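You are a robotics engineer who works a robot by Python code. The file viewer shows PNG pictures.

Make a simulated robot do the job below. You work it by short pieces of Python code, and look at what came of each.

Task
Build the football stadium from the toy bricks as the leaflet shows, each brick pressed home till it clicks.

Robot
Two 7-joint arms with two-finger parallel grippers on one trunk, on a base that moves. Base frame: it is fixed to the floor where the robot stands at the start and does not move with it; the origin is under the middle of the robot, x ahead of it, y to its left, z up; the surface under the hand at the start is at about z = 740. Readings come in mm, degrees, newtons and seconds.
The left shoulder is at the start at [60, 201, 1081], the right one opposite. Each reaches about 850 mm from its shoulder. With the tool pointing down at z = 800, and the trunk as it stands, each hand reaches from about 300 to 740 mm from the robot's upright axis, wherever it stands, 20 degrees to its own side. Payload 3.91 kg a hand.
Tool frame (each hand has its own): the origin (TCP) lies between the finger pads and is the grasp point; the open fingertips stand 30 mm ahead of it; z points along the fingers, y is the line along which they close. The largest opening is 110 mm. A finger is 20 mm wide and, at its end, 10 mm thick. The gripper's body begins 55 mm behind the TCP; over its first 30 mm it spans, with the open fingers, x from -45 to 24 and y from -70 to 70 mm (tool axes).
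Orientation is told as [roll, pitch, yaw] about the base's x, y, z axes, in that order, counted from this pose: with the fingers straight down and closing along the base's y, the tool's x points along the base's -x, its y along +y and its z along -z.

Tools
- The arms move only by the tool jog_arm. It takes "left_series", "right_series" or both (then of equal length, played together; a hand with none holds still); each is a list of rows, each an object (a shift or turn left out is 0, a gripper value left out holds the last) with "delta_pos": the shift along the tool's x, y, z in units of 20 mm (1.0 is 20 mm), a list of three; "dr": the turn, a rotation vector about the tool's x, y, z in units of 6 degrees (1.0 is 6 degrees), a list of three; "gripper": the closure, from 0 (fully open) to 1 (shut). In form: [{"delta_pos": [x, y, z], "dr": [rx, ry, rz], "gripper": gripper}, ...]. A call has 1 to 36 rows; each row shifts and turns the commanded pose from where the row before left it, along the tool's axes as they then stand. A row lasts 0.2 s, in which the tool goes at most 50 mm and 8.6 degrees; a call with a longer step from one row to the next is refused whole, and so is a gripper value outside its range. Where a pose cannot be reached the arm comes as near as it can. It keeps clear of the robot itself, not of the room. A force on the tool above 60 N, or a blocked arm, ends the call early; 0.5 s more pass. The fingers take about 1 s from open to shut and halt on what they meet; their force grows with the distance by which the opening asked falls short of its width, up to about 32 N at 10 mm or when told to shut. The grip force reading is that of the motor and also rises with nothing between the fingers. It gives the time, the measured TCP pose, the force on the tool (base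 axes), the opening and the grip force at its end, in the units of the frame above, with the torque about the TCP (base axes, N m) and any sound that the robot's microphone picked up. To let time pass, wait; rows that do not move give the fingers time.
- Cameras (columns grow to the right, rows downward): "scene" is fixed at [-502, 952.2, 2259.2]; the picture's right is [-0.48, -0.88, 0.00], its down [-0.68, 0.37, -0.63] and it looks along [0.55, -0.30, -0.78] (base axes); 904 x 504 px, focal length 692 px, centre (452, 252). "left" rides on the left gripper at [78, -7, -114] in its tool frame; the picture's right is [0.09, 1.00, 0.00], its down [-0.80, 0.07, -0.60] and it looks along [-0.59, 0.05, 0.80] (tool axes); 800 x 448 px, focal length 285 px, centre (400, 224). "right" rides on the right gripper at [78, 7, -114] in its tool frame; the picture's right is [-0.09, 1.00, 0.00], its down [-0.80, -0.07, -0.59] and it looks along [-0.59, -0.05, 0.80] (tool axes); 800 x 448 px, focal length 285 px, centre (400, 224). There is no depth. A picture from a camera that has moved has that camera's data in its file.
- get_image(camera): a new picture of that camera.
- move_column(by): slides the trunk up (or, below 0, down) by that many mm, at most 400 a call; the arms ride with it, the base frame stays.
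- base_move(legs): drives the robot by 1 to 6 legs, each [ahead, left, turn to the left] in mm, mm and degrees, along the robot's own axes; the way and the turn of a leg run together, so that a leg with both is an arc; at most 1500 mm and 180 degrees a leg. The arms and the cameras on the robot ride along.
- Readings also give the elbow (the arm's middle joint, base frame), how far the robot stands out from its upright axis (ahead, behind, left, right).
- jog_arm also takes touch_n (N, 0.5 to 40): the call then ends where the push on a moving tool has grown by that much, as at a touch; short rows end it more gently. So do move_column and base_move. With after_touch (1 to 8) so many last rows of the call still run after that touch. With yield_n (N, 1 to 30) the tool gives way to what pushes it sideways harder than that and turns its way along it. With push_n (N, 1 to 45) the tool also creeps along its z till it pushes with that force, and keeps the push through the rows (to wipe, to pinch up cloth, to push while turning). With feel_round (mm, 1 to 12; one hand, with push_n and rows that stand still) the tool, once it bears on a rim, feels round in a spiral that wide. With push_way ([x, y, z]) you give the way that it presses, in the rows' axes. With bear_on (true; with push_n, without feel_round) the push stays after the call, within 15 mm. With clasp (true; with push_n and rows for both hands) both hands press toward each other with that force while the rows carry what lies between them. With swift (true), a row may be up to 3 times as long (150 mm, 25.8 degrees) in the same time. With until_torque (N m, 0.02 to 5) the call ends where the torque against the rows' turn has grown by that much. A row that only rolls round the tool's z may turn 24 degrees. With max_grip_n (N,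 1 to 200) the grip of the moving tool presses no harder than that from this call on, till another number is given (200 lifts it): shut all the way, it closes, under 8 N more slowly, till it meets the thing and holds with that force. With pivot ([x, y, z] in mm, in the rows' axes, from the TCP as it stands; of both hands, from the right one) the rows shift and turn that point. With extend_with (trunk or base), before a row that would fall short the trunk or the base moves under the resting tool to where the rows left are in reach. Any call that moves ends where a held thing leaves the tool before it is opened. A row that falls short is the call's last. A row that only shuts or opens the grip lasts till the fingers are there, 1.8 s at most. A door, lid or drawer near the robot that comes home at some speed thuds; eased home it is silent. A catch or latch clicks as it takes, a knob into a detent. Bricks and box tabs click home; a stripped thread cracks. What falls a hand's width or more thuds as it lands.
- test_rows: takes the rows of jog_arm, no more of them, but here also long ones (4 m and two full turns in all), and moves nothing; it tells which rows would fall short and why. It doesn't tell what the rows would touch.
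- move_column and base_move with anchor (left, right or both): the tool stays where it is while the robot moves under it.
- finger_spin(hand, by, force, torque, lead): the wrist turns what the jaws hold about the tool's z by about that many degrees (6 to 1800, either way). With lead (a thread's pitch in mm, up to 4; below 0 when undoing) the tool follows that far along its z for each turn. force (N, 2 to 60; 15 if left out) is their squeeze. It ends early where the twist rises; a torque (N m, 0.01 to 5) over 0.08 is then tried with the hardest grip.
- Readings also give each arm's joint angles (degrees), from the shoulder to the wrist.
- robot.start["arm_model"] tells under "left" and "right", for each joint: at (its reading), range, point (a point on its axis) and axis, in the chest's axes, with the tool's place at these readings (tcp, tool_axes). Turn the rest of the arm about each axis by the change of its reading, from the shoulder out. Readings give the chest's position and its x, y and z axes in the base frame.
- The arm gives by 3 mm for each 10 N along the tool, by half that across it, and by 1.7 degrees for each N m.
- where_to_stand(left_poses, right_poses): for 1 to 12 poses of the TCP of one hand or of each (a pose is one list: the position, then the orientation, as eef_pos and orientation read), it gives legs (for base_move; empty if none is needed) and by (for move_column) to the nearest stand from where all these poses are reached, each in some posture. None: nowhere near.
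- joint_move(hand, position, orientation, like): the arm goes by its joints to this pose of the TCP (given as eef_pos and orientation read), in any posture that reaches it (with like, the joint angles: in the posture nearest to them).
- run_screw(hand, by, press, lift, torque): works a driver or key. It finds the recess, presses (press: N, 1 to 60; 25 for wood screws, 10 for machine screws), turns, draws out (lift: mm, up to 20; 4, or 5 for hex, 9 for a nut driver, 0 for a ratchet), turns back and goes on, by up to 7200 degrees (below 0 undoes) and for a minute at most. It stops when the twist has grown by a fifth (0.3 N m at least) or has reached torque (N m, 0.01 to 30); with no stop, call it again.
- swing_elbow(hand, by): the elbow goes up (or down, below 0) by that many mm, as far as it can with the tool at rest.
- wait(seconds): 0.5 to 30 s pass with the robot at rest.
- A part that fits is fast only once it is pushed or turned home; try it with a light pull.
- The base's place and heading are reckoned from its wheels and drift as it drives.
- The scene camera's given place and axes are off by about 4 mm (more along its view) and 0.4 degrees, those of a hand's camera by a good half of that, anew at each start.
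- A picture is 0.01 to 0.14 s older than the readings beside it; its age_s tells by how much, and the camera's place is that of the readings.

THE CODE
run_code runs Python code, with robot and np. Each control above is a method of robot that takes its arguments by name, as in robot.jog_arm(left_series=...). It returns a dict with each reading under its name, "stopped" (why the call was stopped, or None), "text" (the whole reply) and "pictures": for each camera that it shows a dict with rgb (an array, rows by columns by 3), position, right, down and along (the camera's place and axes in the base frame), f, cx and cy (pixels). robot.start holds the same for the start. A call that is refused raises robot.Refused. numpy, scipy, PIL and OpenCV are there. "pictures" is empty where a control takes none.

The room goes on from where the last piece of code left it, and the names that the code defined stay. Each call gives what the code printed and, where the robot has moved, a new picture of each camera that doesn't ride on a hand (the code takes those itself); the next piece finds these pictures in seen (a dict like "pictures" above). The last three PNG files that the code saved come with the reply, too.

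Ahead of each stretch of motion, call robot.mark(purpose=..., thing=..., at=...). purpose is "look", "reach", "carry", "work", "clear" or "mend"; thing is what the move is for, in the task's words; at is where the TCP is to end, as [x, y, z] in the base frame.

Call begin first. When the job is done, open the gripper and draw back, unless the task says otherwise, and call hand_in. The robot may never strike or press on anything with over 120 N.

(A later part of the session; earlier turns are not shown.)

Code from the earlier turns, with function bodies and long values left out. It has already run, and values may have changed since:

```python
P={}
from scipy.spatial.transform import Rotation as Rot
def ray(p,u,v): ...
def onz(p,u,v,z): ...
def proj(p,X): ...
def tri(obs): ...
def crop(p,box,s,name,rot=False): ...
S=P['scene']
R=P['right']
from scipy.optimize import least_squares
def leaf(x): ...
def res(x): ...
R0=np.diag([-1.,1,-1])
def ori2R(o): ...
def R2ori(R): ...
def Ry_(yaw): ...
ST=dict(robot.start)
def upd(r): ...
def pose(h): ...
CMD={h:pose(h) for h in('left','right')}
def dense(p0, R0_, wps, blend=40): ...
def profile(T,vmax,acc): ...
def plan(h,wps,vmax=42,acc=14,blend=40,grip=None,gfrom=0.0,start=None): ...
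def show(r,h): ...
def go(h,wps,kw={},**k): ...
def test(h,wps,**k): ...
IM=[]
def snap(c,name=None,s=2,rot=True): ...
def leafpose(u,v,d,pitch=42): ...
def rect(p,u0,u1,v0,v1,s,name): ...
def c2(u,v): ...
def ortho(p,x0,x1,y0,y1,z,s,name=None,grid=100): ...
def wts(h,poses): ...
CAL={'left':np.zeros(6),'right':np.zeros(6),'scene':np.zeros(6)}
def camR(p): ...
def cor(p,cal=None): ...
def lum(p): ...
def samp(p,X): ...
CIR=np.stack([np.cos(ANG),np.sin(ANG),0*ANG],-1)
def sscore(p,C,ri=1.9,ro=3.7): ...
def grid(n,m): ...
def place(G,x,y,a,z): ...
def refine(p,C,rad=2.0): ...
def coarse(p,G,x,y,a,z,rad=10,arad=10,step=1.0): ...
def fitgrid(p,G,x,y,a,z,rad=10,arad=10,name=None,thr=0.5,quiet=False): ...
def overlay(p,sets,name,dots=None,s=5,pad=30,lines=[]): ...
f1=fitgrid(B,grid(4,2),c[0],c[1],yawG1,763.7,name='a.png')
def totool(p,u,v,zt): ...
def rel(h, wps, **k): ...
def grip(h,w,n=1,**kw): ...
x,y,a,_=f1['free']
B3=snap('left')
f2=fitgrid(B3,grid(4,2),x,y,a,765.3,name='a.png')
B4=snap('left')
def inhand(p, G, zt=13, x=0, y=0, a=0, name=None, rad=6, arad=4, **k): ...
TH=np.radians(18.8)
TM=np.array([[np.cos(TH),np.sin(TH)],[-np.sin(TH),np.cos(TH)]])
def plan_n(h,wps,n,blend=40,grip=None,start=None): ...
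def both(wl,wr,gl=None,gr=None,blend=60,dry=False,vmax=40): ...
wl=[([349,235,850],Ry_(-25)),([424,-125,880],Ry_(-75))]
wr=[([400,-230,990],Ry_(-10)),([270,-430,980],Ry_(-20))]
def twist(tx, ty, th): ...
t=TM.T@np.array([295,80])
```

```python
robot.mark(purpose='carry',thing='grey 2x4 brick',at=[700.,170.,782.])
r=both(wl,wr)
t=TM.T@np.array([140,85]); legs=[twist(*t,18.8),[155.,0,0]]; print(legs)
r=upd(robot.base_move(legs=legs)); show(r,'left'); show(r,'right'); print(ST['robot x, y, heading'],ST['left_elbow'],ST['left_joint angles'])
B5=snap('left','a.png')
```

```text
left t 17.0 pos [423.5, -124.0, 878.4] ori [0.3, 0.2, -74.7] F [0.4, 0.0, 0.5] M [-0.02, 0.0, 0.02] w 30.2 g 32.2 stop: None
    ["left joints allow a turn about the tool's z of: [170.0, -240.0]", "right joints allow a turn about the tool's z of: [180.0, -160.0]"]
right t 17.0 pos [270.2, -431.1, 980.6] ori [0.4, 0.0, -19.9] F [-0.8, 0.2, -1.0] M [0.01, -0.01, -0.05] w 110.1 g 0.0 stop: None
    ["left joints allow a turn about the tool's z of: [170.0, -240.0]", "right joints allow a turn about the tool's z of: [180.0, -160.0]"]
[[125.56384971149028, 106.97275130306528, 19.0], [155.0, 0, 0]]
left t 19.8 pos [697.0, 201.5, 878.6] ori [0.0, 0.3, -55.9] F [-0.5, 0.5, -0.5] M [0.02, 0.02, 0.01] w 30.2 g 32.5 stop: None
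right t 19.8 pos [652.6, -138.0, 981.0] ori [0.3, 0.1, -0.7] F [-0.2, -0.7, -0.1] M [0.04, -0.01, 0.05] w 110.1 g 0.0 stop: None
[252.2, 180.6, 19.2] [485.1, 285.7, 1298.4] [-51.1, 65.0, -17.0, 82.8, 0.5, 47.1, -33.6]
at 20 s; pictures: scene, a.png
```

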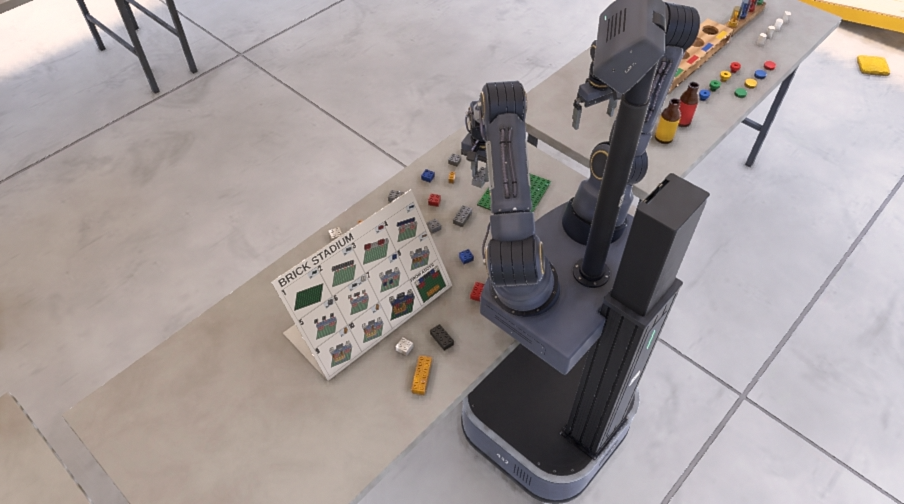

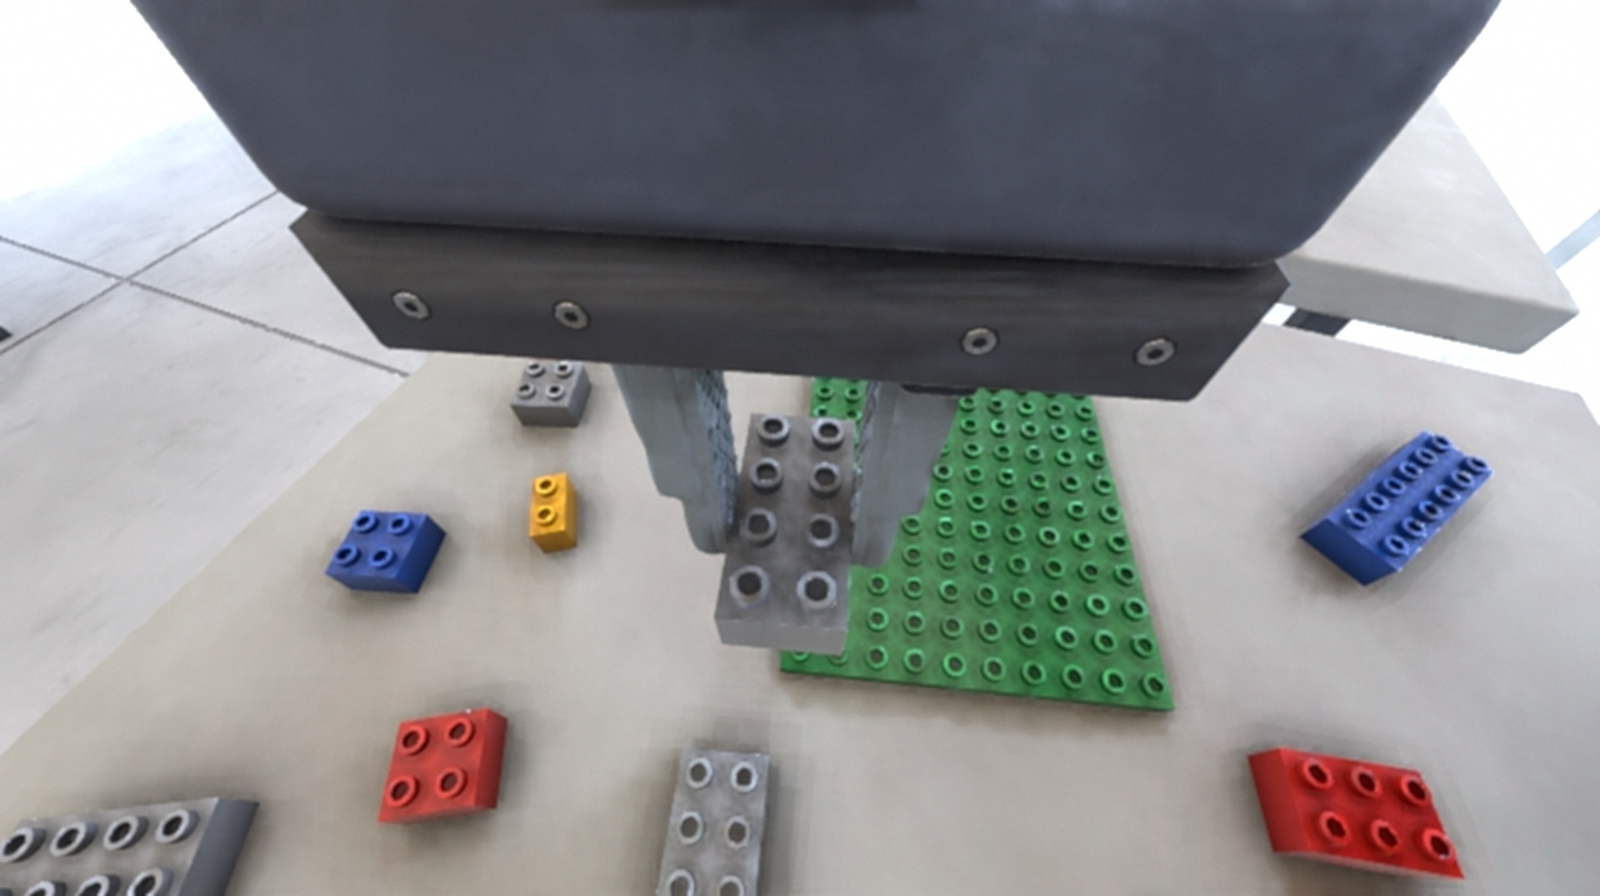

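```python
GP=grid(12,10)
def greenvis(p,C):
    uv=proj(p,C[:,None,:]+5.5*CIR[::2]); rgb=p['rgb'].astype(float)
    ins=((uv[...,0]>2)&(uv[...,0]<797)&(uv[...,1]>2)&(uv[...,1]<445)).all(1)
    u=uv[...,0].clip(0,799).astype(int); v=uv[...,1].clip(0,447).astype(int); c=rgb[v,u]
    g=(c[...,1]>1.18*c[...,0])&(c[...,1]>1.1*c[...,2])
    return ins&(g.mean(1)>0.85)
def fitplate(p,xya,z,rad=5,arad=2,name=None,**k):
    G=GP[greenvis(p,place(GP,*xya,z))]
    s,x,y,a=coarse(p,G,*xya,z,rad,arad)
    G=GP[greenvis(p,place(GP,x,y,a,z))]
    return fitgrid(p,G,x,y,a,z,rad=0,name=name,**k)
c1=onz(B5,213.5,92.5,744.5);c2_=onz(B5,410,112,744.5); d=c2_-c1; print(c1,c2_,np.linalg.norm(d))
ab=np.arctan2(d[1],d[0]); au=ab-np.pi/2
PL=np.r_[((c1+c2_)/2)[:2]+96*np.array([np.cos(au),np.sin(au)]),np.degrees(au)]; print(PL)
fp=fitplate(B5,PL,749,name='a.png')
h1=inhand(B5,grid(4,2),12.8)
```

```text
[562.75280563 126.04178116 744.5       ] [695.9263398  214.81632262 744.5       ] 160.0503340101012
[682.58754644  90.55006032 -56.31226017]
fit [682.5   88.67 -56.55] z 749 n 66 / 67 rms 0.59 sc 0.68 | free [682.61  90.8  -56.59 752.55] 0.14
fit [ 0.2   1.26 -0.11] z -12.8 n 8 / 8 rms 0.2 sc 0.83 | free [  0.27   1.27  -0.11 -12.93] 0.2
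at 20 s; pictures: a.png
```

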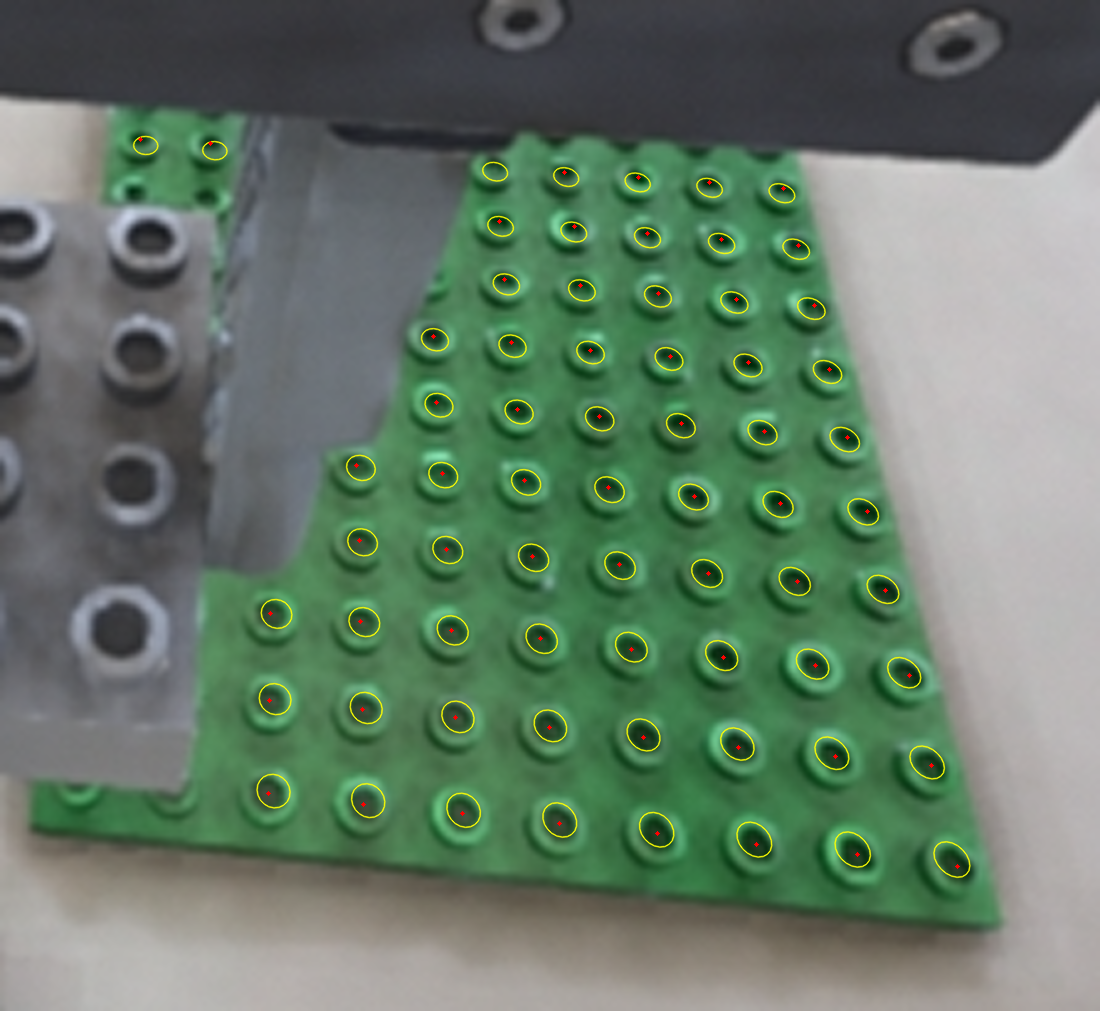

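```python
for p in [P['left'],P['right']]+IM:
    if p['cam']!='scene':
        tp,tR=p['tool']; print(p['cam'],(tR.T@(p['position']-tp)).round(2),Rot.from_matrix(tR.T@camR(p)).as_euler('zyx',degrees=True).round(2))
def pnp(f):
    p=f['p']
    def r_(q):
        X=place(f['G'],0,0,q[2],0)@Rot.from_rotvec([q[4],q[5],0],degrees=True).as_matrix().T+[q[0],q[1],q[3]]
        return (proj(p,X)-f['uv']).ravel()
    o=least_squares(r_,[*f['free'],0,0],loss='soft_l1',f_scale=0.3); return o.x.round(2),np.sqrt(np.mean(o.fun**2)).round(3)
fp=fitplate(B5,fp['free'][:3],752.5,rad=1,arad=0.5)
print(pnp(fp),pnp(h1),pnp(f1),pnp(f2))
fb={}
for n,(G,x,y,a) in dict(b2=(grid(2,2),865,290,-56),red=(grid(2,2),762,320,-60),R2=(grid(3,2),502,123,30),B1=(grid(6,2),505,-38,73),g3=(grid(2,2),885,185,-50),G2=(grid(4,2),672,275,-55),y3=(grid(2,1),822,228,-56)).items():
    print(n,end=' '); fb[n]=fitgrid(B5,G,x,y,a,765.3,rad=10,arad=14)
```

```text
left [  79.1    -7.9  -112.15] [ 83.66 -36.31  -3.82]
right [  79.      6.   -113.41] [ 96.11 -36.3    3.62]
left [  77.81   -8.21 -113.98] [ 83.75 -36.3   -3.8 ]
left [  78.76   -9.48 -112.  ] [ 83.82 -36.3   -3.66]
left [  78.62   -7.15 -114.98] [ 83.77 -36.36  -3.69]
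left [  77.32   -7.28 -113.09] [ 83.57 -36.47  -3.99]
left [  77.32   -7.28 -113.09] [ 83.57 -36.47  -3.99]
left [  78.01   -9.79 -113.41] [ 83.78 -36.38  -3.75]
left [  76.95   -7.87 -114.59] [ 83.73 -36.24  -3.72]
left [  76.94   -6.77 -114.78] [ 83.78 -36.2   -3.63]
left [  76.56   -7.14 -114.1 ] [ 83.78 -36.34  -3.59]
fit [682.61  90.77 -56.59] z 752.5 n 65 / 66 rms 0.14 sc 0.67 | free [682.61  90.8  -56.59 752.55] 0.14
(array([ 6.8261e+02,  9.0960e+01, -5.6550e+01,  7.5293e+02,  2.1000e-01,
       -2.9000e-01]), np.float64(0.116)) (array([  0.51,   1.3 ,  -0.11, -13.34,   0.3 ,  -0.42]), np.float64(0.185)) (array([ 3.4930e+02,  2.3505e+02, -2.2300e+01,  7.6521e+02,  2.4000e-01,
       -2.4000e-01]), np.float64(0.064)) (array([ 3.4958e+02,  2.3537e+02, -2.2360e+01,  7.6522e+02, -1.9000e-01,
       -2.6000e-01]), np.float64(0.161))
b2 fit [869.53 289.56 -54.22] z 765.3 n 4 / 4 rms 0.12 sc 0.77 | free [867.37 289.28 -54.24 767.54] 0.07
red fit [768.95 319.88 -41.51] z 765.3 n 4 / 4 rms 0.09 sc 0.79 | free [768.2  319.51 -41.51 766.72] 0.03
R2 fit [506.14 124.93  30.04] z 765.3 n 6 / 6 rms 0.08 sc 0.81 | free [505.64 124.47  30.   764.51] 0.05
B1 fit [511.13 -35.24  72.31] z 765.3 n 12 / 12 rms 0.17 sc 0.67 | free [510.12 -37.37  72.25 763.62] 0.13
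g3 fit [891.13 182.18 -53.92] z 765.3 n 4 / 4 rms 0.12 sc 0.65 | free [891.77 181.97 -53.93 764.7 ] 0.12
G2 fit [672.09 277.84 -55.78] z 765.3 n 6 / 8 rms 0.15 sc 0.8 | free [671.91 277.77 -55.74 766.67] 0.1
y3 fit [826.87 228.59 -38.34] z 765.3 n 2 / 2 rms 0.01 sc 0.71 | free [826.49 228.66 -38.32 765.79] 0.0
at 20 s; pictures: none, as the robot has not moved
```

```python
NOM={'left':(np.array([78.,-7,-114]),Rot.from_euler('zyx',[83.74,-36.33,-3.75],degrees=True).as_matrix()),
     'right':(np.array([78.,7,-114]),Rot.from_euler('zyx',[96.22,-36.33,3.72],degrees=True).as_matrix())}
def handcam(p):
    t,M=NOM[p['cam']]; cal=CAL[p['cam']]; q=dict(p); q['raw']=p.get('raw',p)
    q['position']=R0@(t+M@cal[:3]); M=R0@M@Rot.from_rotvec(cal[3:],degrees=True).as_matrix()
    q['right'],q['down'],q['along']=M.T; return q
def toolof(p):
    # tool pose: mean of the reading and of what the picture's pose implies
    raw=p.get('raw',p); t,M=NOM[p['cam']]; R1=camR(raw)@M.T; p1=raw['position']-R1@t; p2,R2=p['tool']
    return (p1+p2)/2,Rot.from_matrix([R1,R2]).mean().as_matrix()
def worldcam(p):
    tp,tR=toolof(p); q=handcam(p); T=tR@R0
    q['position']=tp+T@q['position']
    for k in('right','down','along'): q[k]=T@q[k]
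    return q
def wrap(a,m=360): return (a+m/2)%m-m/2
def rot2(a): a=np.radians(a); return np.array([[np.cos(a),-np.sin(a)],[np.sin(a),np.cos(a)]])
def spot(c0,nc,r0,nr): return np.array([(c0+nc/2-6)*16,(5-r0-nr/2)*16])
def pnp6(f):
    p=f['p']
    def r_(q):
        X=place(f['G'],0,0,q[2],0)@Rot.from_rotvec([q[4],q[5],0],degrees=True).as_matrix().T+[q[0],q[1],q[3]]
        return (proj(p,X)-f['uv']).ravel()
    o=least_squares(r_,[*f['free'],0,0],loss='soft_l1',f_scale=0.3); return o.x,np.sqrt(np.mean(o.fun**2))
PL=fp['free'][:3].copy(); ZP={'left':752.6,'right':752.6}; ZB={'left':765.3,'right':765.3}
PLOG=[]
def seeplate(p,name=None,rad=4,arad=1.5):
    global PL
    w=worldcam(p); f=fitplate(w,PL,ZP[p['cam']],rad=rad,arad=arad,quiet=True)
    f=fitplate(w,f['free'][:3],f['free'][3],rad=0.5,arad=0.2,name=name,quiet=True)
    q,e=pnp6(f); print('plate',q.round(2),'n',f['n'],'rms',round(e,2),'| flat',f['free'].round(2)); PLOG.append((p,f,q))
    PL=f['free'][:3].copy(); return f,q
def target(sp,level,q):
    # world place of the stud tops that the brick goes onto
    return np.array([q[0],q[1],q[3]])+Rot.from_rotvec([q[4],q[5],0],degrees=True).apply(np.r_[rot2(q[2])@sp,19.2*level])
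HELD={}
def held(p,G,name=None,zt=-12.9,rad=5,arad=3,x=0,y=0):
    f=fitgrid(handcam(p),G,x,y,0,zt,rad=rad,arad=arad,name=name,quiet=True)
    print('held',f['xya'].round(2),'n',f['n'],'rms',round(f['rms'],2),'| free',f['free'].round(2),'| tilt',pnp6(f)[0][4:].round(2) if len(f['G'])>3 else '')
    HELD[p['cam']]=f; return f
hf=held(B5,grid(4,2)); f,q=seeplate(B5)
sp=spot(0,4,0,2); T=target(sp,0,q); yaw=PL[2]
off=rot2(yaw)@hf['free'][:2]; goal=np.r_[T[:2]-off,T[2]+36.6+10]; print(goal)
robot.mark(purpose='carry',thing='grey 2x4 brick',at=[float(goal[0]),float(goal[1]),785.])
r=rel('left',[(goal+[0,0,25],Ry_(yaw)),(goal,Ry_(yaw))],vmax=28,acc=10)
B6=snap('left','b.png'); hf=held(B6,grid(4,2)); f,q=seeplate(B6,'a.png')
def error(p,hf,q,sp,level,rel_yaw=0,sym=180,zfix=None):
    tp,tR=toolof(p); Hm=tR@R0; b=hf['free'] if zfix is None else np.r_[hf['xya'],zfix]
    bot=tp+Hm@np.array([b[0],b[1],b[3]-23.7]); T=target(sp,level,q)
    ya=np.degrees(np.arctan2(Hm[1,0],Hm[0,0]))+b[2]
    d=T-bot; n=Rot.from_rotvec([q[4],q[5],0],degrees=True).apply([0,0,1.])
    da=wrap(q[2]+rel_yaw-ya,sym)
    print('to go',d.round(2),'turn',round(da,2),'| tool',tp.round(1),R2ori(tR).round(2),'plate normal in hand',np.degrees(Hm.T@n)[:2].round(2))
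    return d,da
d,da=error(B6,hf,q,sp,0)
```

```text
held [-1.24  1.76 -0.08] n 8 rms 0.2 | free [ -1.19   1.76  -0.08 -13.  ] | tilt [ 0.48 -0.32]
plate [ 6.8254e+02  9.1810e+01 -5.6530e+01  7.5287e+02  3.1000e-01 -4.2000e-01] n 57 rms 0.12 | flat [682.54  91.63 -56.58 752.46]
[699.80855586 178.52409504 800.08771747]
left t 21.4 pos [701.6, 178.3, 800.3] ori [0.0, 0.1, -56.5] F [-0.2, -0.6, -0.1] M [-0.01, 0.01, -0.04] w 30.2 g 32.2 stop: None
    ["left joints allow a turn about the tool's z of: [170.0, -240.0]"]
held [-1.18  1.75 -0.09] n 8 rms 0.19 | free [ -1.03   1.76  -0.08 -13.16] | tilt [ 0.64 -0.42]
plate [ 6.8294e+02  9.2100e+01 -5.6570e+01  7.5142e+02  4.7000e-01 -2.9000e-01] n 41 rms 0.11 | flat [682.9   91.85 -56.62 751.12]
to go [ -1.26   1.04 -10.91] turn -0.02 | tool [701.4 177.8 800. ] [ 9.000e-02  5.000e-02 -5.646e+01] plate normal in hand [ 0.19 -0.42]
at 21 s; pictures: scene, b.png, a.png
```

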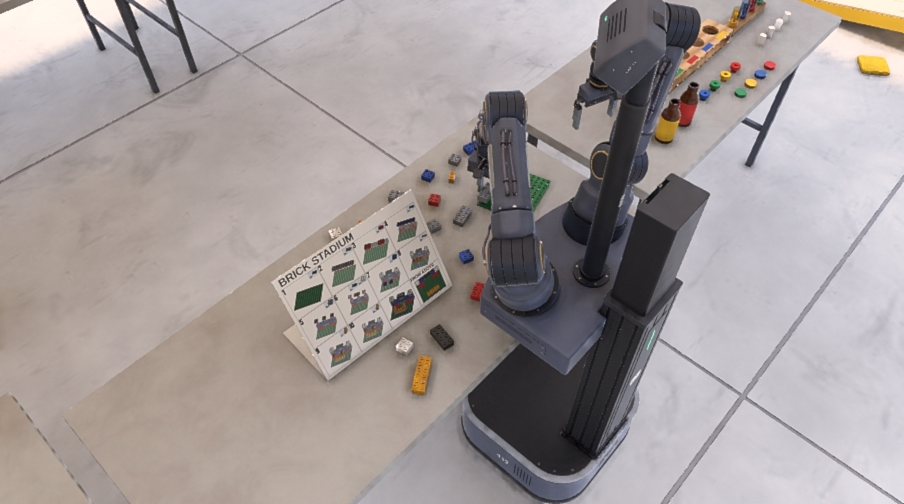

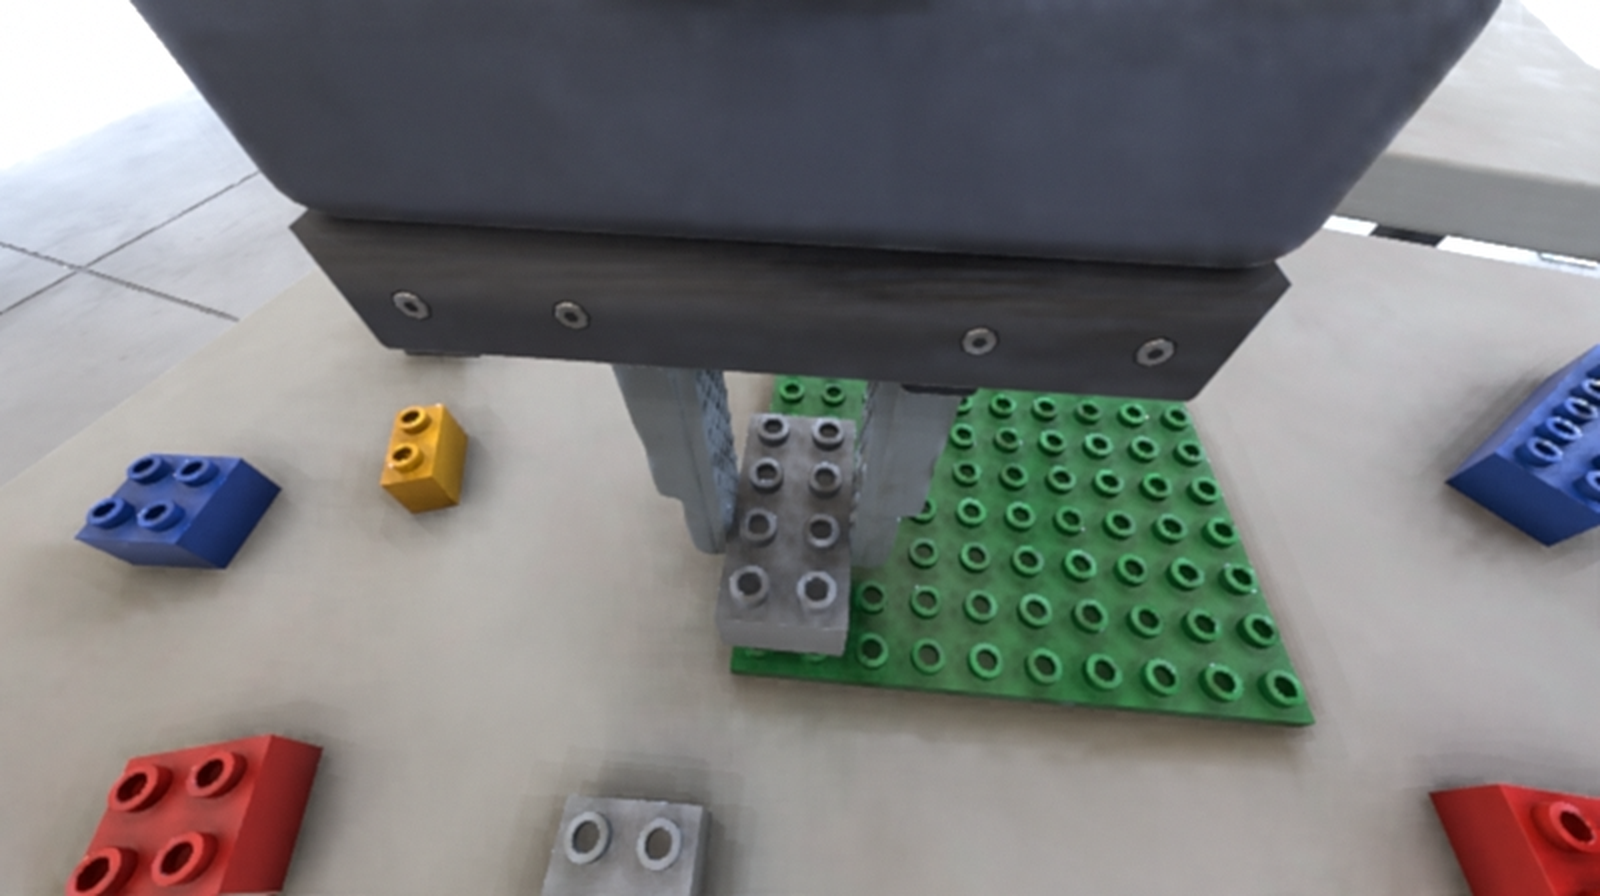

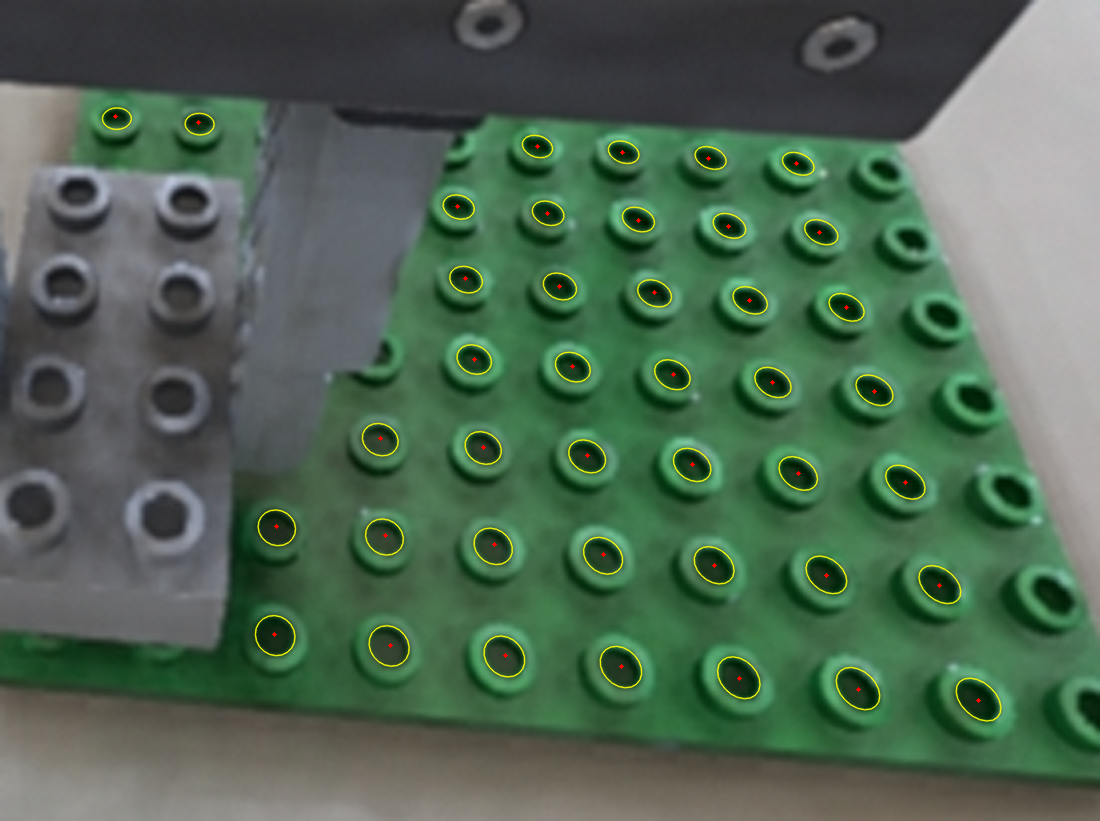

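```python
np.set_printoptions(suppress=True,linewidth=160)
def tiltcal(cam,nx,ny):
    # level surfaces showed the normal (nx,ny) in degrees in the hand frame: turn the camera to undo it
    t,M=NOM[cam]; Mh=R0@M@Rot.from_rotvec(CAL[cam][3:],degrees=True).as_matrix()
    Mn=Rot.from_rotvec([ny,-nx,0],degrees=True).as_matrix()@Mh
    CAL[cam][3:]=Rot.from_matrix((R0@M).T@Mn).as_rotvec(degrees=True)
tiltcal('left',0.08,-0.47)
hf=held(B6,grid(4,2)); f,q=seeplate(B6); d,da=error(B6,hf,q,sp,0)
def delta(h,d,da=0,n=3,tilt=(0,0),**kw):
    p,Rm=pose(h); w=np.array([0.7,1,0.5] if n==3 else [1.]*n); w=w/w.sum(); rows=[]
    rv=Rm.T@np.array([tilt[0],tilt[1],da])
    for k in w:
        rows.append({'delta_pos':[float(x) for x in Rm.T@np.asarray(d,float)*k/20],'dr':[float(x) for x in rv*k/6]})
        Rm=Rm@Rot.from_rotvec(rv*k,degrees=True).as_matrix()
    r=upd(robot.jog_arm(**{h+'_series':rows},**kw)); show(r,h); return r
r=delta('left',d+[0,0,2.5],da)
B7=snap('left'); hf=held(B7,grid(4,2)); f,q=seeplate(B7); d,da=error(B7,hf,q,sp,0)
crop(B7,(300,70,500,260),5,'a.png',True)
```

```text
held [-0.99  0.7  -0.07] n 8 rms 0.18 | free [ -0.92   0.71  -0.07 -13.02] | tilt [ 0.15 -0.55]
plate [681.96  91.18 -56.57 752.09   0.14   0.06] n 41 rms 0.11 | flat [681.95  91.13 -56.55 752.11]
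to go [ -1.43   0.81 -11.  ] turn -0.04 | tool [701.4 177.8 800. ] [  0.09   0.05 -56.46] plate normal in hand [0.1  0.06]
left t 22.2 pos [698.5, 178.9, 791.4] ori [0.0, 0.1, -56.5] F [0.3, 0.1, 0.4] M [-0.01, 0.01, -0.01] w 30.2 g 32.3 stop: None
    ["left joints allow a turn about the tool's z of: [170.0, -240.0]"]
held [-0.93  0.72 -0.09] n 8 rms 0.16 | free [ -0.79   0.74  -0.09 -13.16] | tilt [ 0.36 -0.36]
plate [681.47  90.01 -56.54 752.35   0.07   0.05] n 35 rms 0.11 | flat [681.47  90.   -56.52 752.39]
to go [ 0.61 -0.36 -1.98] turn 0.04 | tool [698.8 177.9 791.3] [  0.08   0.07 -56.49] plate normal in hand [0.02 0.08]
at 22 s; pictures: scene, a.png
```

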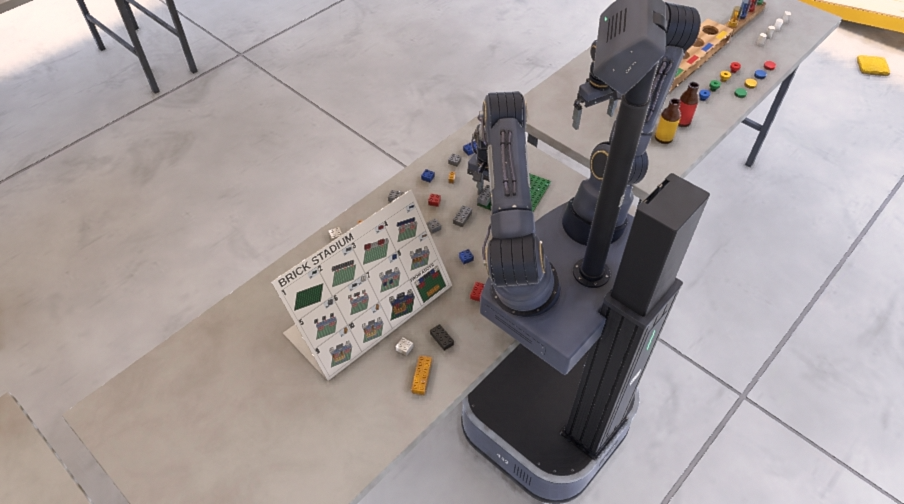

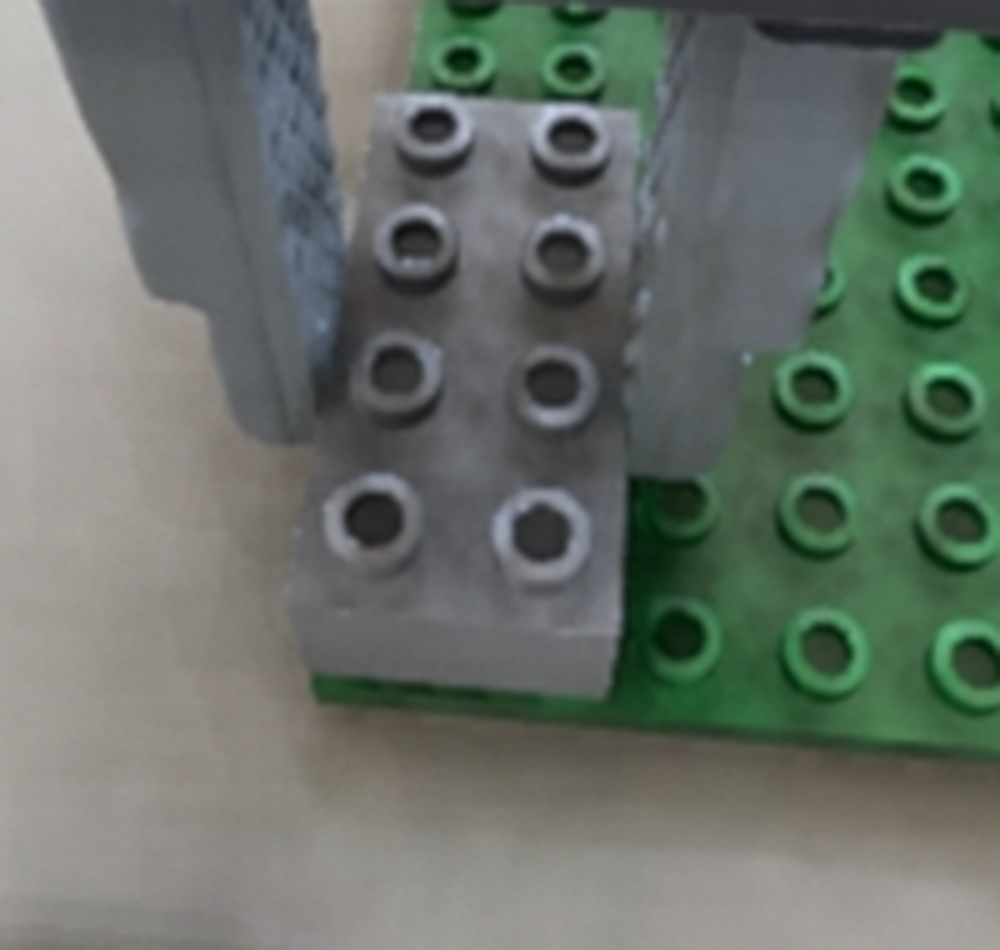

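```python
robot.mark(purpose='work',thing='grey 2x4 brick',at=[699.,178.,784.])
def press(h,d,da=0,depth=14,force=30,step=2.0):
    p,Rm=pose(h)
    rows=[{'delta_pos':[float(x) for x in Rm.T@np.array([d[0],d[1],0])/20],'dr':[float(x) for x in Rm.T@np.array([0,0,da])/6]}]
    n=int(np.ceil(depth/step)); rows+=[{'delta_pos':[float(x) for x in Rm.T@np.array([0,0,-depth/n])/20]}]*n
    r=upd(robot.jog_arm(**{h+'_series':rows},touch_n=force)); show(r,h); return r
r=press('left',d*0.7,0,depth=16,force=30)
B8=snap('left'); hf=held(B8,grid(4,2)); f,q=seeplate(B8); d,da=error(B8,hf,q,sp,0)
crop(B8,(300,70,500,260),5,'a.png',True)
```

```text
left t 24.4 pos [700.1, 179.1, 785.0] ori [0.2, 0.1, -56.6] F [-3.2, 3.7, 19.3] M [0.14, 0.13, -0.08] w 30.2 g 32.1 stop: None
    ["left joints allow a turn about the tool's z of: [170.0, -240.0]", 'heard: click']
held [-0.94  0.74 -0.05] n 8 rms 0.17 | free [ -0.92   0.74  -0.05 -12.94] | tilt [ 0.19 -0.66]
plate [681.93  90.09 -56.62 752.27  -0.04  -0.02] n 35 rms 0.14 | flat [681.93  90.1  -56.63 752.25]
to go [ 0.07 -0.27  4.04] turn 0.02 | tool [699.9 177.7 784.8] [  0.19   0.13 -56.59] plate normal in hand [-0.17  0.2 ]
at 24 s; pictures: scene, a.png
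```

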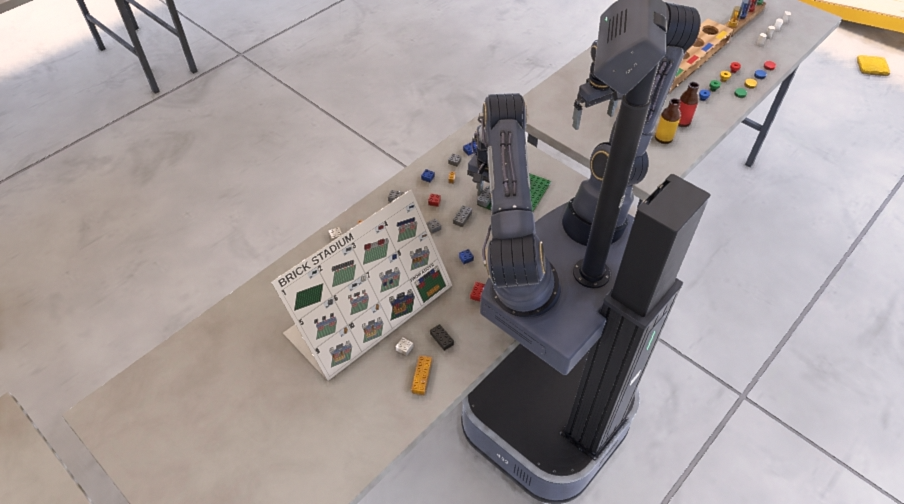

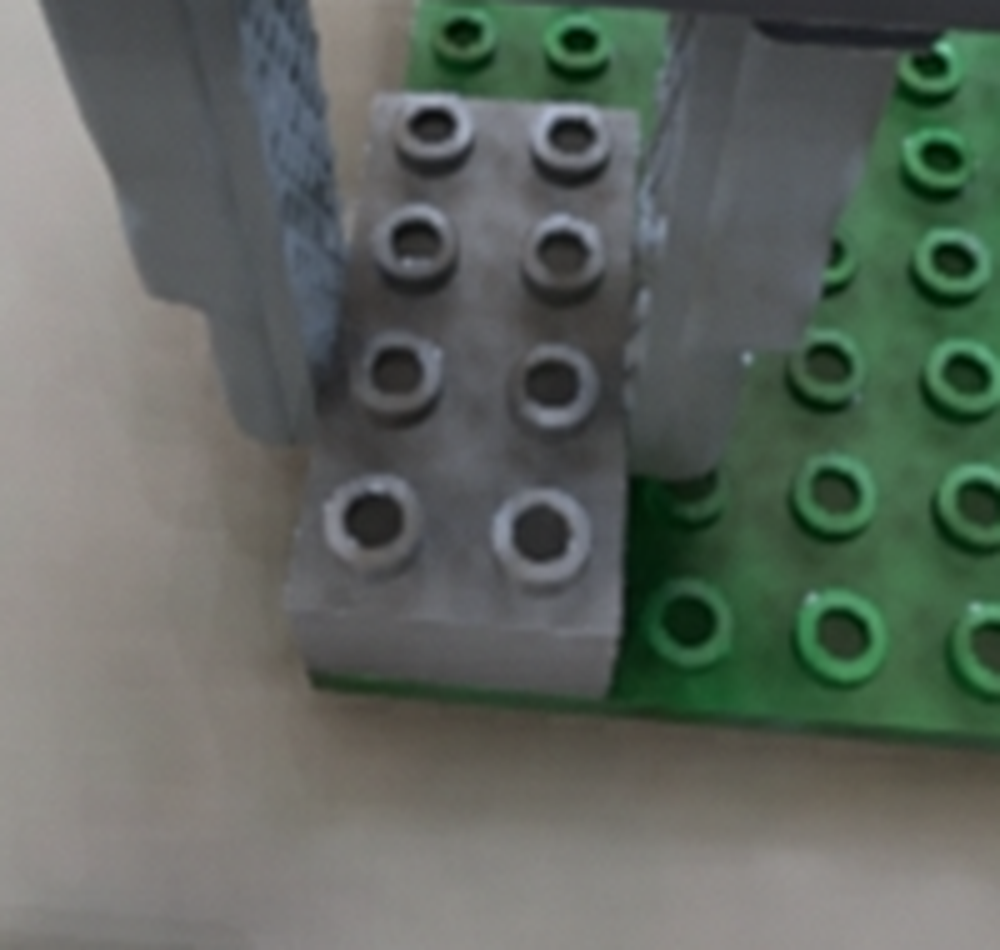

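```python
robot.mark(purpose='clear',thing='grey 2x4 brick',at=[700.,178.,820.])
r=upd(robot.jog_arm(left_series=[{'delta_pos':[0,0,-5/20]},{'gripper':1-50/110}])); show(r,'left')
B9=snap('left'); f,q=seeplate(B9); hf=held(B9,grid(4,2))
```

```text
left t 25.2 pos [698.3, 177.5, 780.9] ori [-0.2, 0.0, -56.6] F [-0.1, -0.1, 0.8] M [-0.02, 0.0, -0.02] w 50.3 g 0.1 stop: None
    ["left joints allow a turn about the tool's z of: [170.0, -240.0]"]
plate [681.44  90.2  -56.55 752.49   0.04  -0.17] n 27 rms 0.1 | flat [681.42  90.11 -56.59 752.3 ]
held [1.44 2.41 0.1 ] n 8 rms 0.77 | free [-0.96  2.11  0.05 -8.89] | tilt [0.58 0.21]
at 25 s; pictures: scene
```

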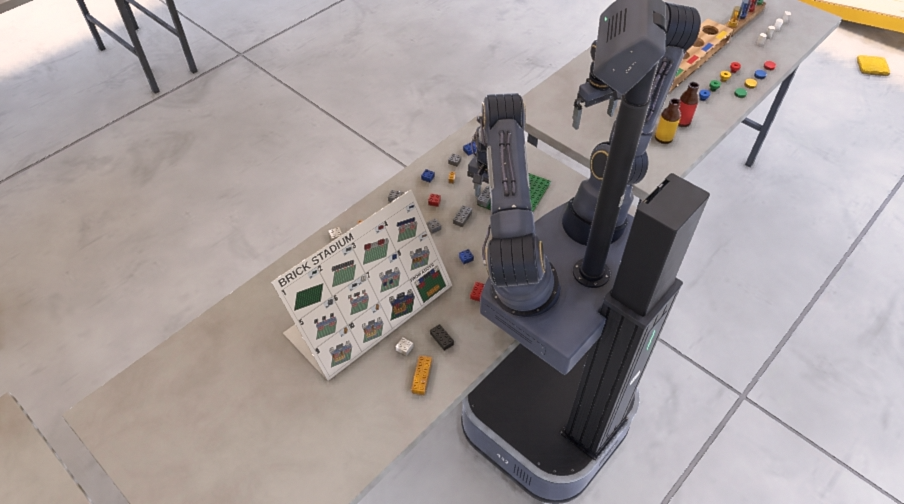

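```python
ZB['left']=765.3
BR={}
def seebrick(p,G,x,y,a,rad=10,arad=12,name=None):
    w=worldcam(p); f=fitgrid(w,G,x,y,a,ZB[p['cam']],rad=rad,arad=arad,name=name); return f
def here(h): return pose(h)[0]
def pick(h,x,y,yaw,w,zg=778.):
    p0=here(h)
    rows,_=plan(h,[([x,y,zg+min(16,(p0[2]-zg)*0.5)],Ry_(yaw)),([x,y,zg],Ry_(yaw))],vmax=16,acc=8,blend=12,start=pose(h))
    rows.append({'gripper':1.0})
    r=upd(robot.jog_arm(**{h+'_series':rows})); show(r,h); return r
p0=here('left')
robot.mark(purpose='reach',thing='grey 2x4 brick',at=[671.,277.,778.])
r=rel('left',[(p0+[0,0,55],Ry_(-56.5)),([671,277,835],Ry_(-55.8)),([671,277,815],Ry_(-55.8))],grip=52,vmax=32,acc=12)
C1=snap('left','a.png'); f=seebrick(C1,grid(4,2),671,277,-55.8,name='b.png')
```

```text
left t 27.3 pos [671.8, 278.7, 815.3] ori [0.5, -0.1, -56.1] F [0.7, 0.3, -0.5] M [-0.02, -0.01, 0.0] w 52.3 g 0.0 stop: None
    ["left joints allow a turn about the tool's z of: [170.0, -260.0]"]
fit [671.45 277.67 -55.71] z 765.3 n 8 / 8 rms 0.1 sc 0.82 | free [671.27 277.88 -55.71 765.9 ] 0.07
at 27 s; pictures: scene, a.png, b.png
```

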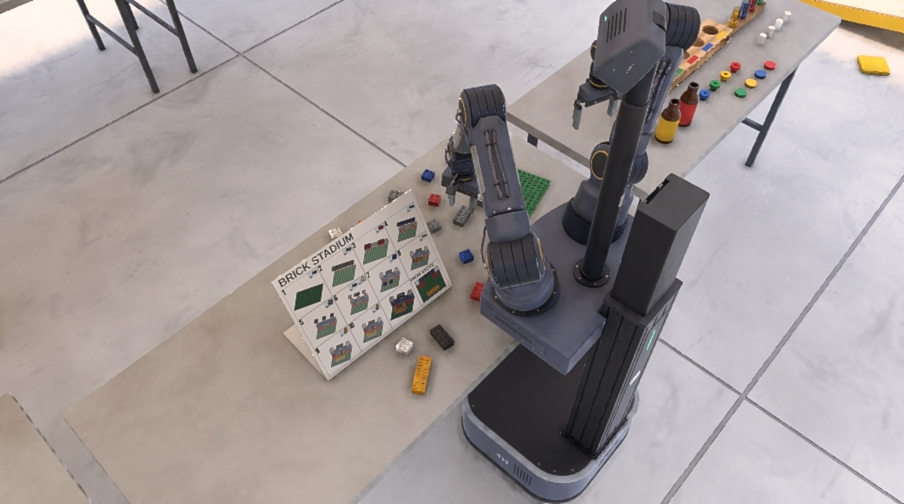

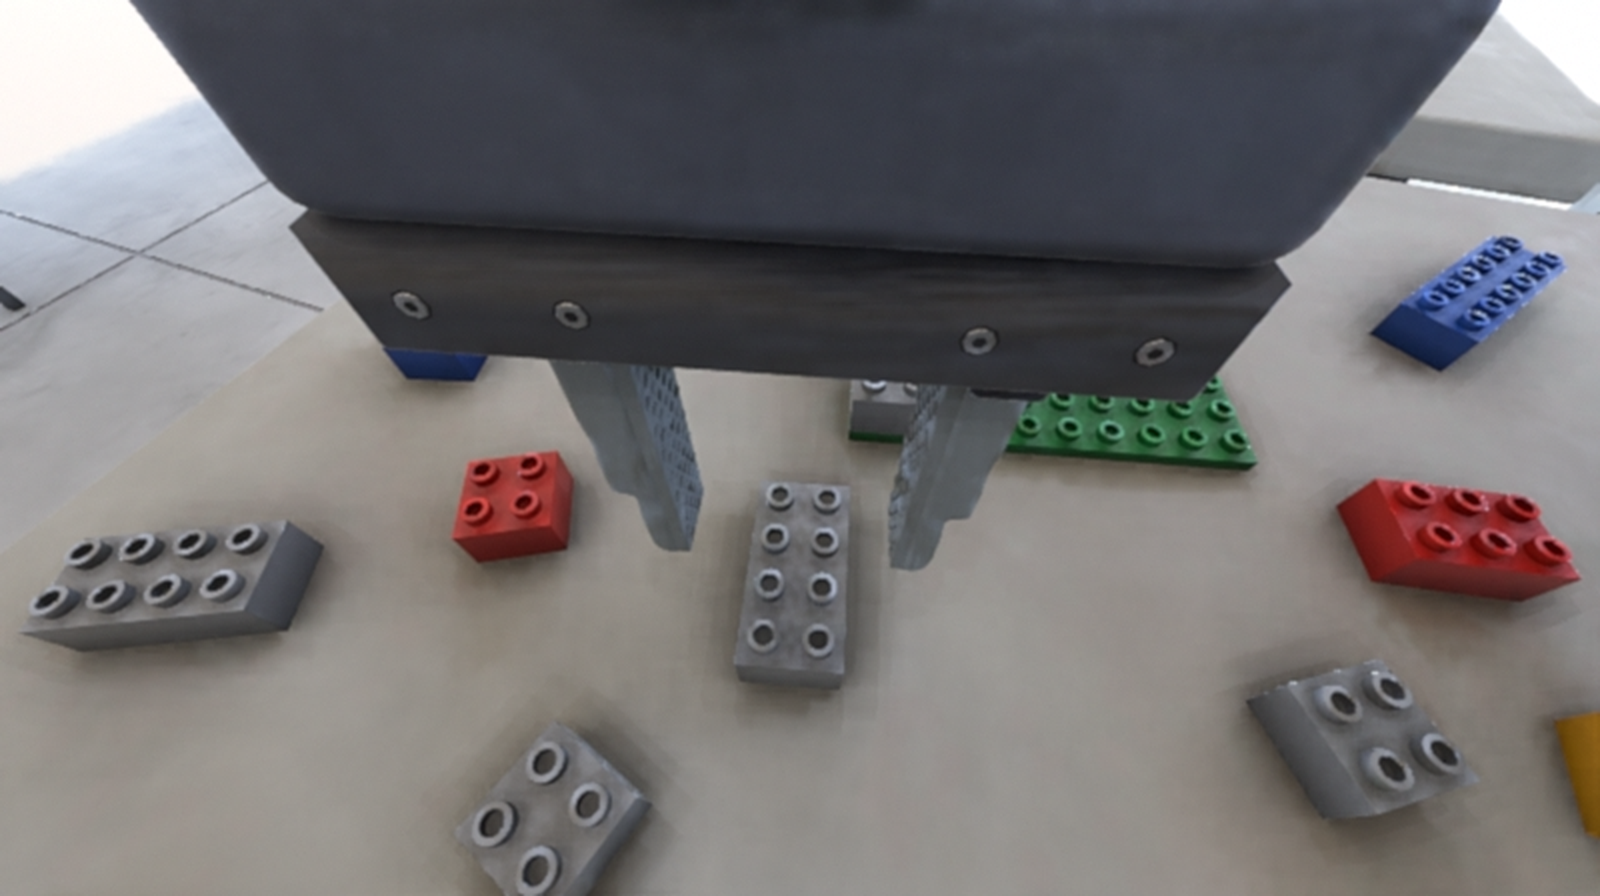

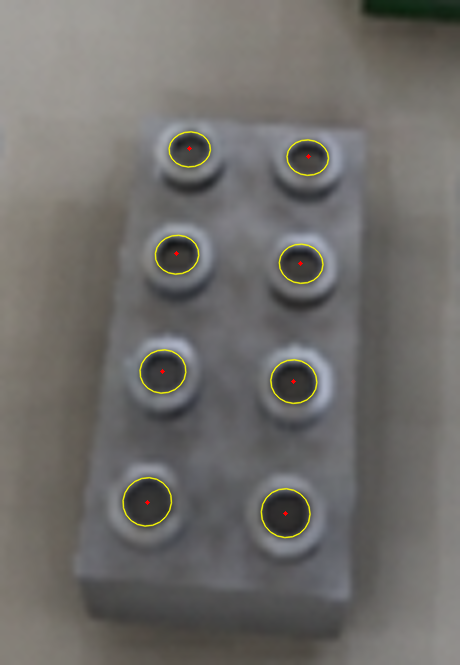

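```python
x,y,a=f['xya']
BR['G3']=seebrick(C1,grid(4,2),815,405,40,rad=14,arad=20)['xya']
r=pick('left',x,y,a,32)
C2=snap('left'); hf=held(C2,grid(4,2))
def hoverpose(h,sp,level,rel_yaw,away=(0,0),gap=5):
    hf=HELD[h]; b=hf['free'] if len(hf['G'])>3 else np.r_[hf['xya'],hf['z']]
    yaw=PL[2]+rel_yaw-b[2]
    T=PL[:2]+rot2(PL[2])@(sp+np.array(away))
    return np.r_[T-rot2(yaw)@b[:2],ZP[h]+19.2*level+23.7-b[3]+gap],yaw
if 28<ST['left_width']<33:
    sp=spot(4,4,0,2); goal,yaw=hoverpose('left',sp,0,0,(4,0)); p0=here('left')
    robot.mark(purpose='carry',thing='grey 2x4 brick',at=[float(goal[0]),float(goal[1]),785.])
    r=rel('left',[([p0[0],p0[1],840],Ry_(a)),([goal[0],goal[1],840],Ry_(yaw)),(goal,Ry_(yaw))],vmax=32,acc=10,blend=30)
    C3=snap('left','a.png'); hf=held(C3,grid(4,2)); f,q=seeplate(C3); d,da=error(C3,hf,q,sp,0)
```

```text
fit [826.65 405.95  45.2 ] z 765.3 n 8 / 8 rms 0.14 sc 0.84 | free [827.59 406.27  45.3  764.55] 0.09
left t 29.5 pos [672.2, 278.0, 777.2] ori [-0.2, -0.1, -55.7] F [0.4, -0.6, 0.0] M [0.02, 0.03, 0.02] w 30.4 g 31.8 stop: None
    ["left joints allow a turn about the tool's z of: [180.0, -260.0]"]
held [-0.34  0.83  0.04] n 8 rms 0.55 | free [ -1.91   0.67   0.13 -10.13] | tilt [ 0.08 -1.03]
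left t 32.3 pos [738.6, 118.9, 791.2] ori [0.0, -0.1, -56.5] F [0.0, -0.1, 0.4] M [0.01, 0.01, 0.01] w 30.4 g 31.9 stop: None
    ["left joints allow a turn about the tool's z of: [170.0, -220.0]"]
held [-0.3   0.84  0.16] n 8 rms 0.52 | free [ -1.84   0.7    0.21 -10.25] | tilt [ 0.18 -0.7 ]
plate [682.88  89.9  -56.59 751.98   0.06  -0.21] n 49 rms 0.11 | flat [682.88  89.86 -56.61 751.83]
to go [-1.62  4.89 -4.68] turn -0.28 | tool [738.4 118.4 790.9] [ -0.05  -0.06 -56.52] plate normal in hand [-0.01 -0.26]
at 32 s; pictures: scene, a.png
```

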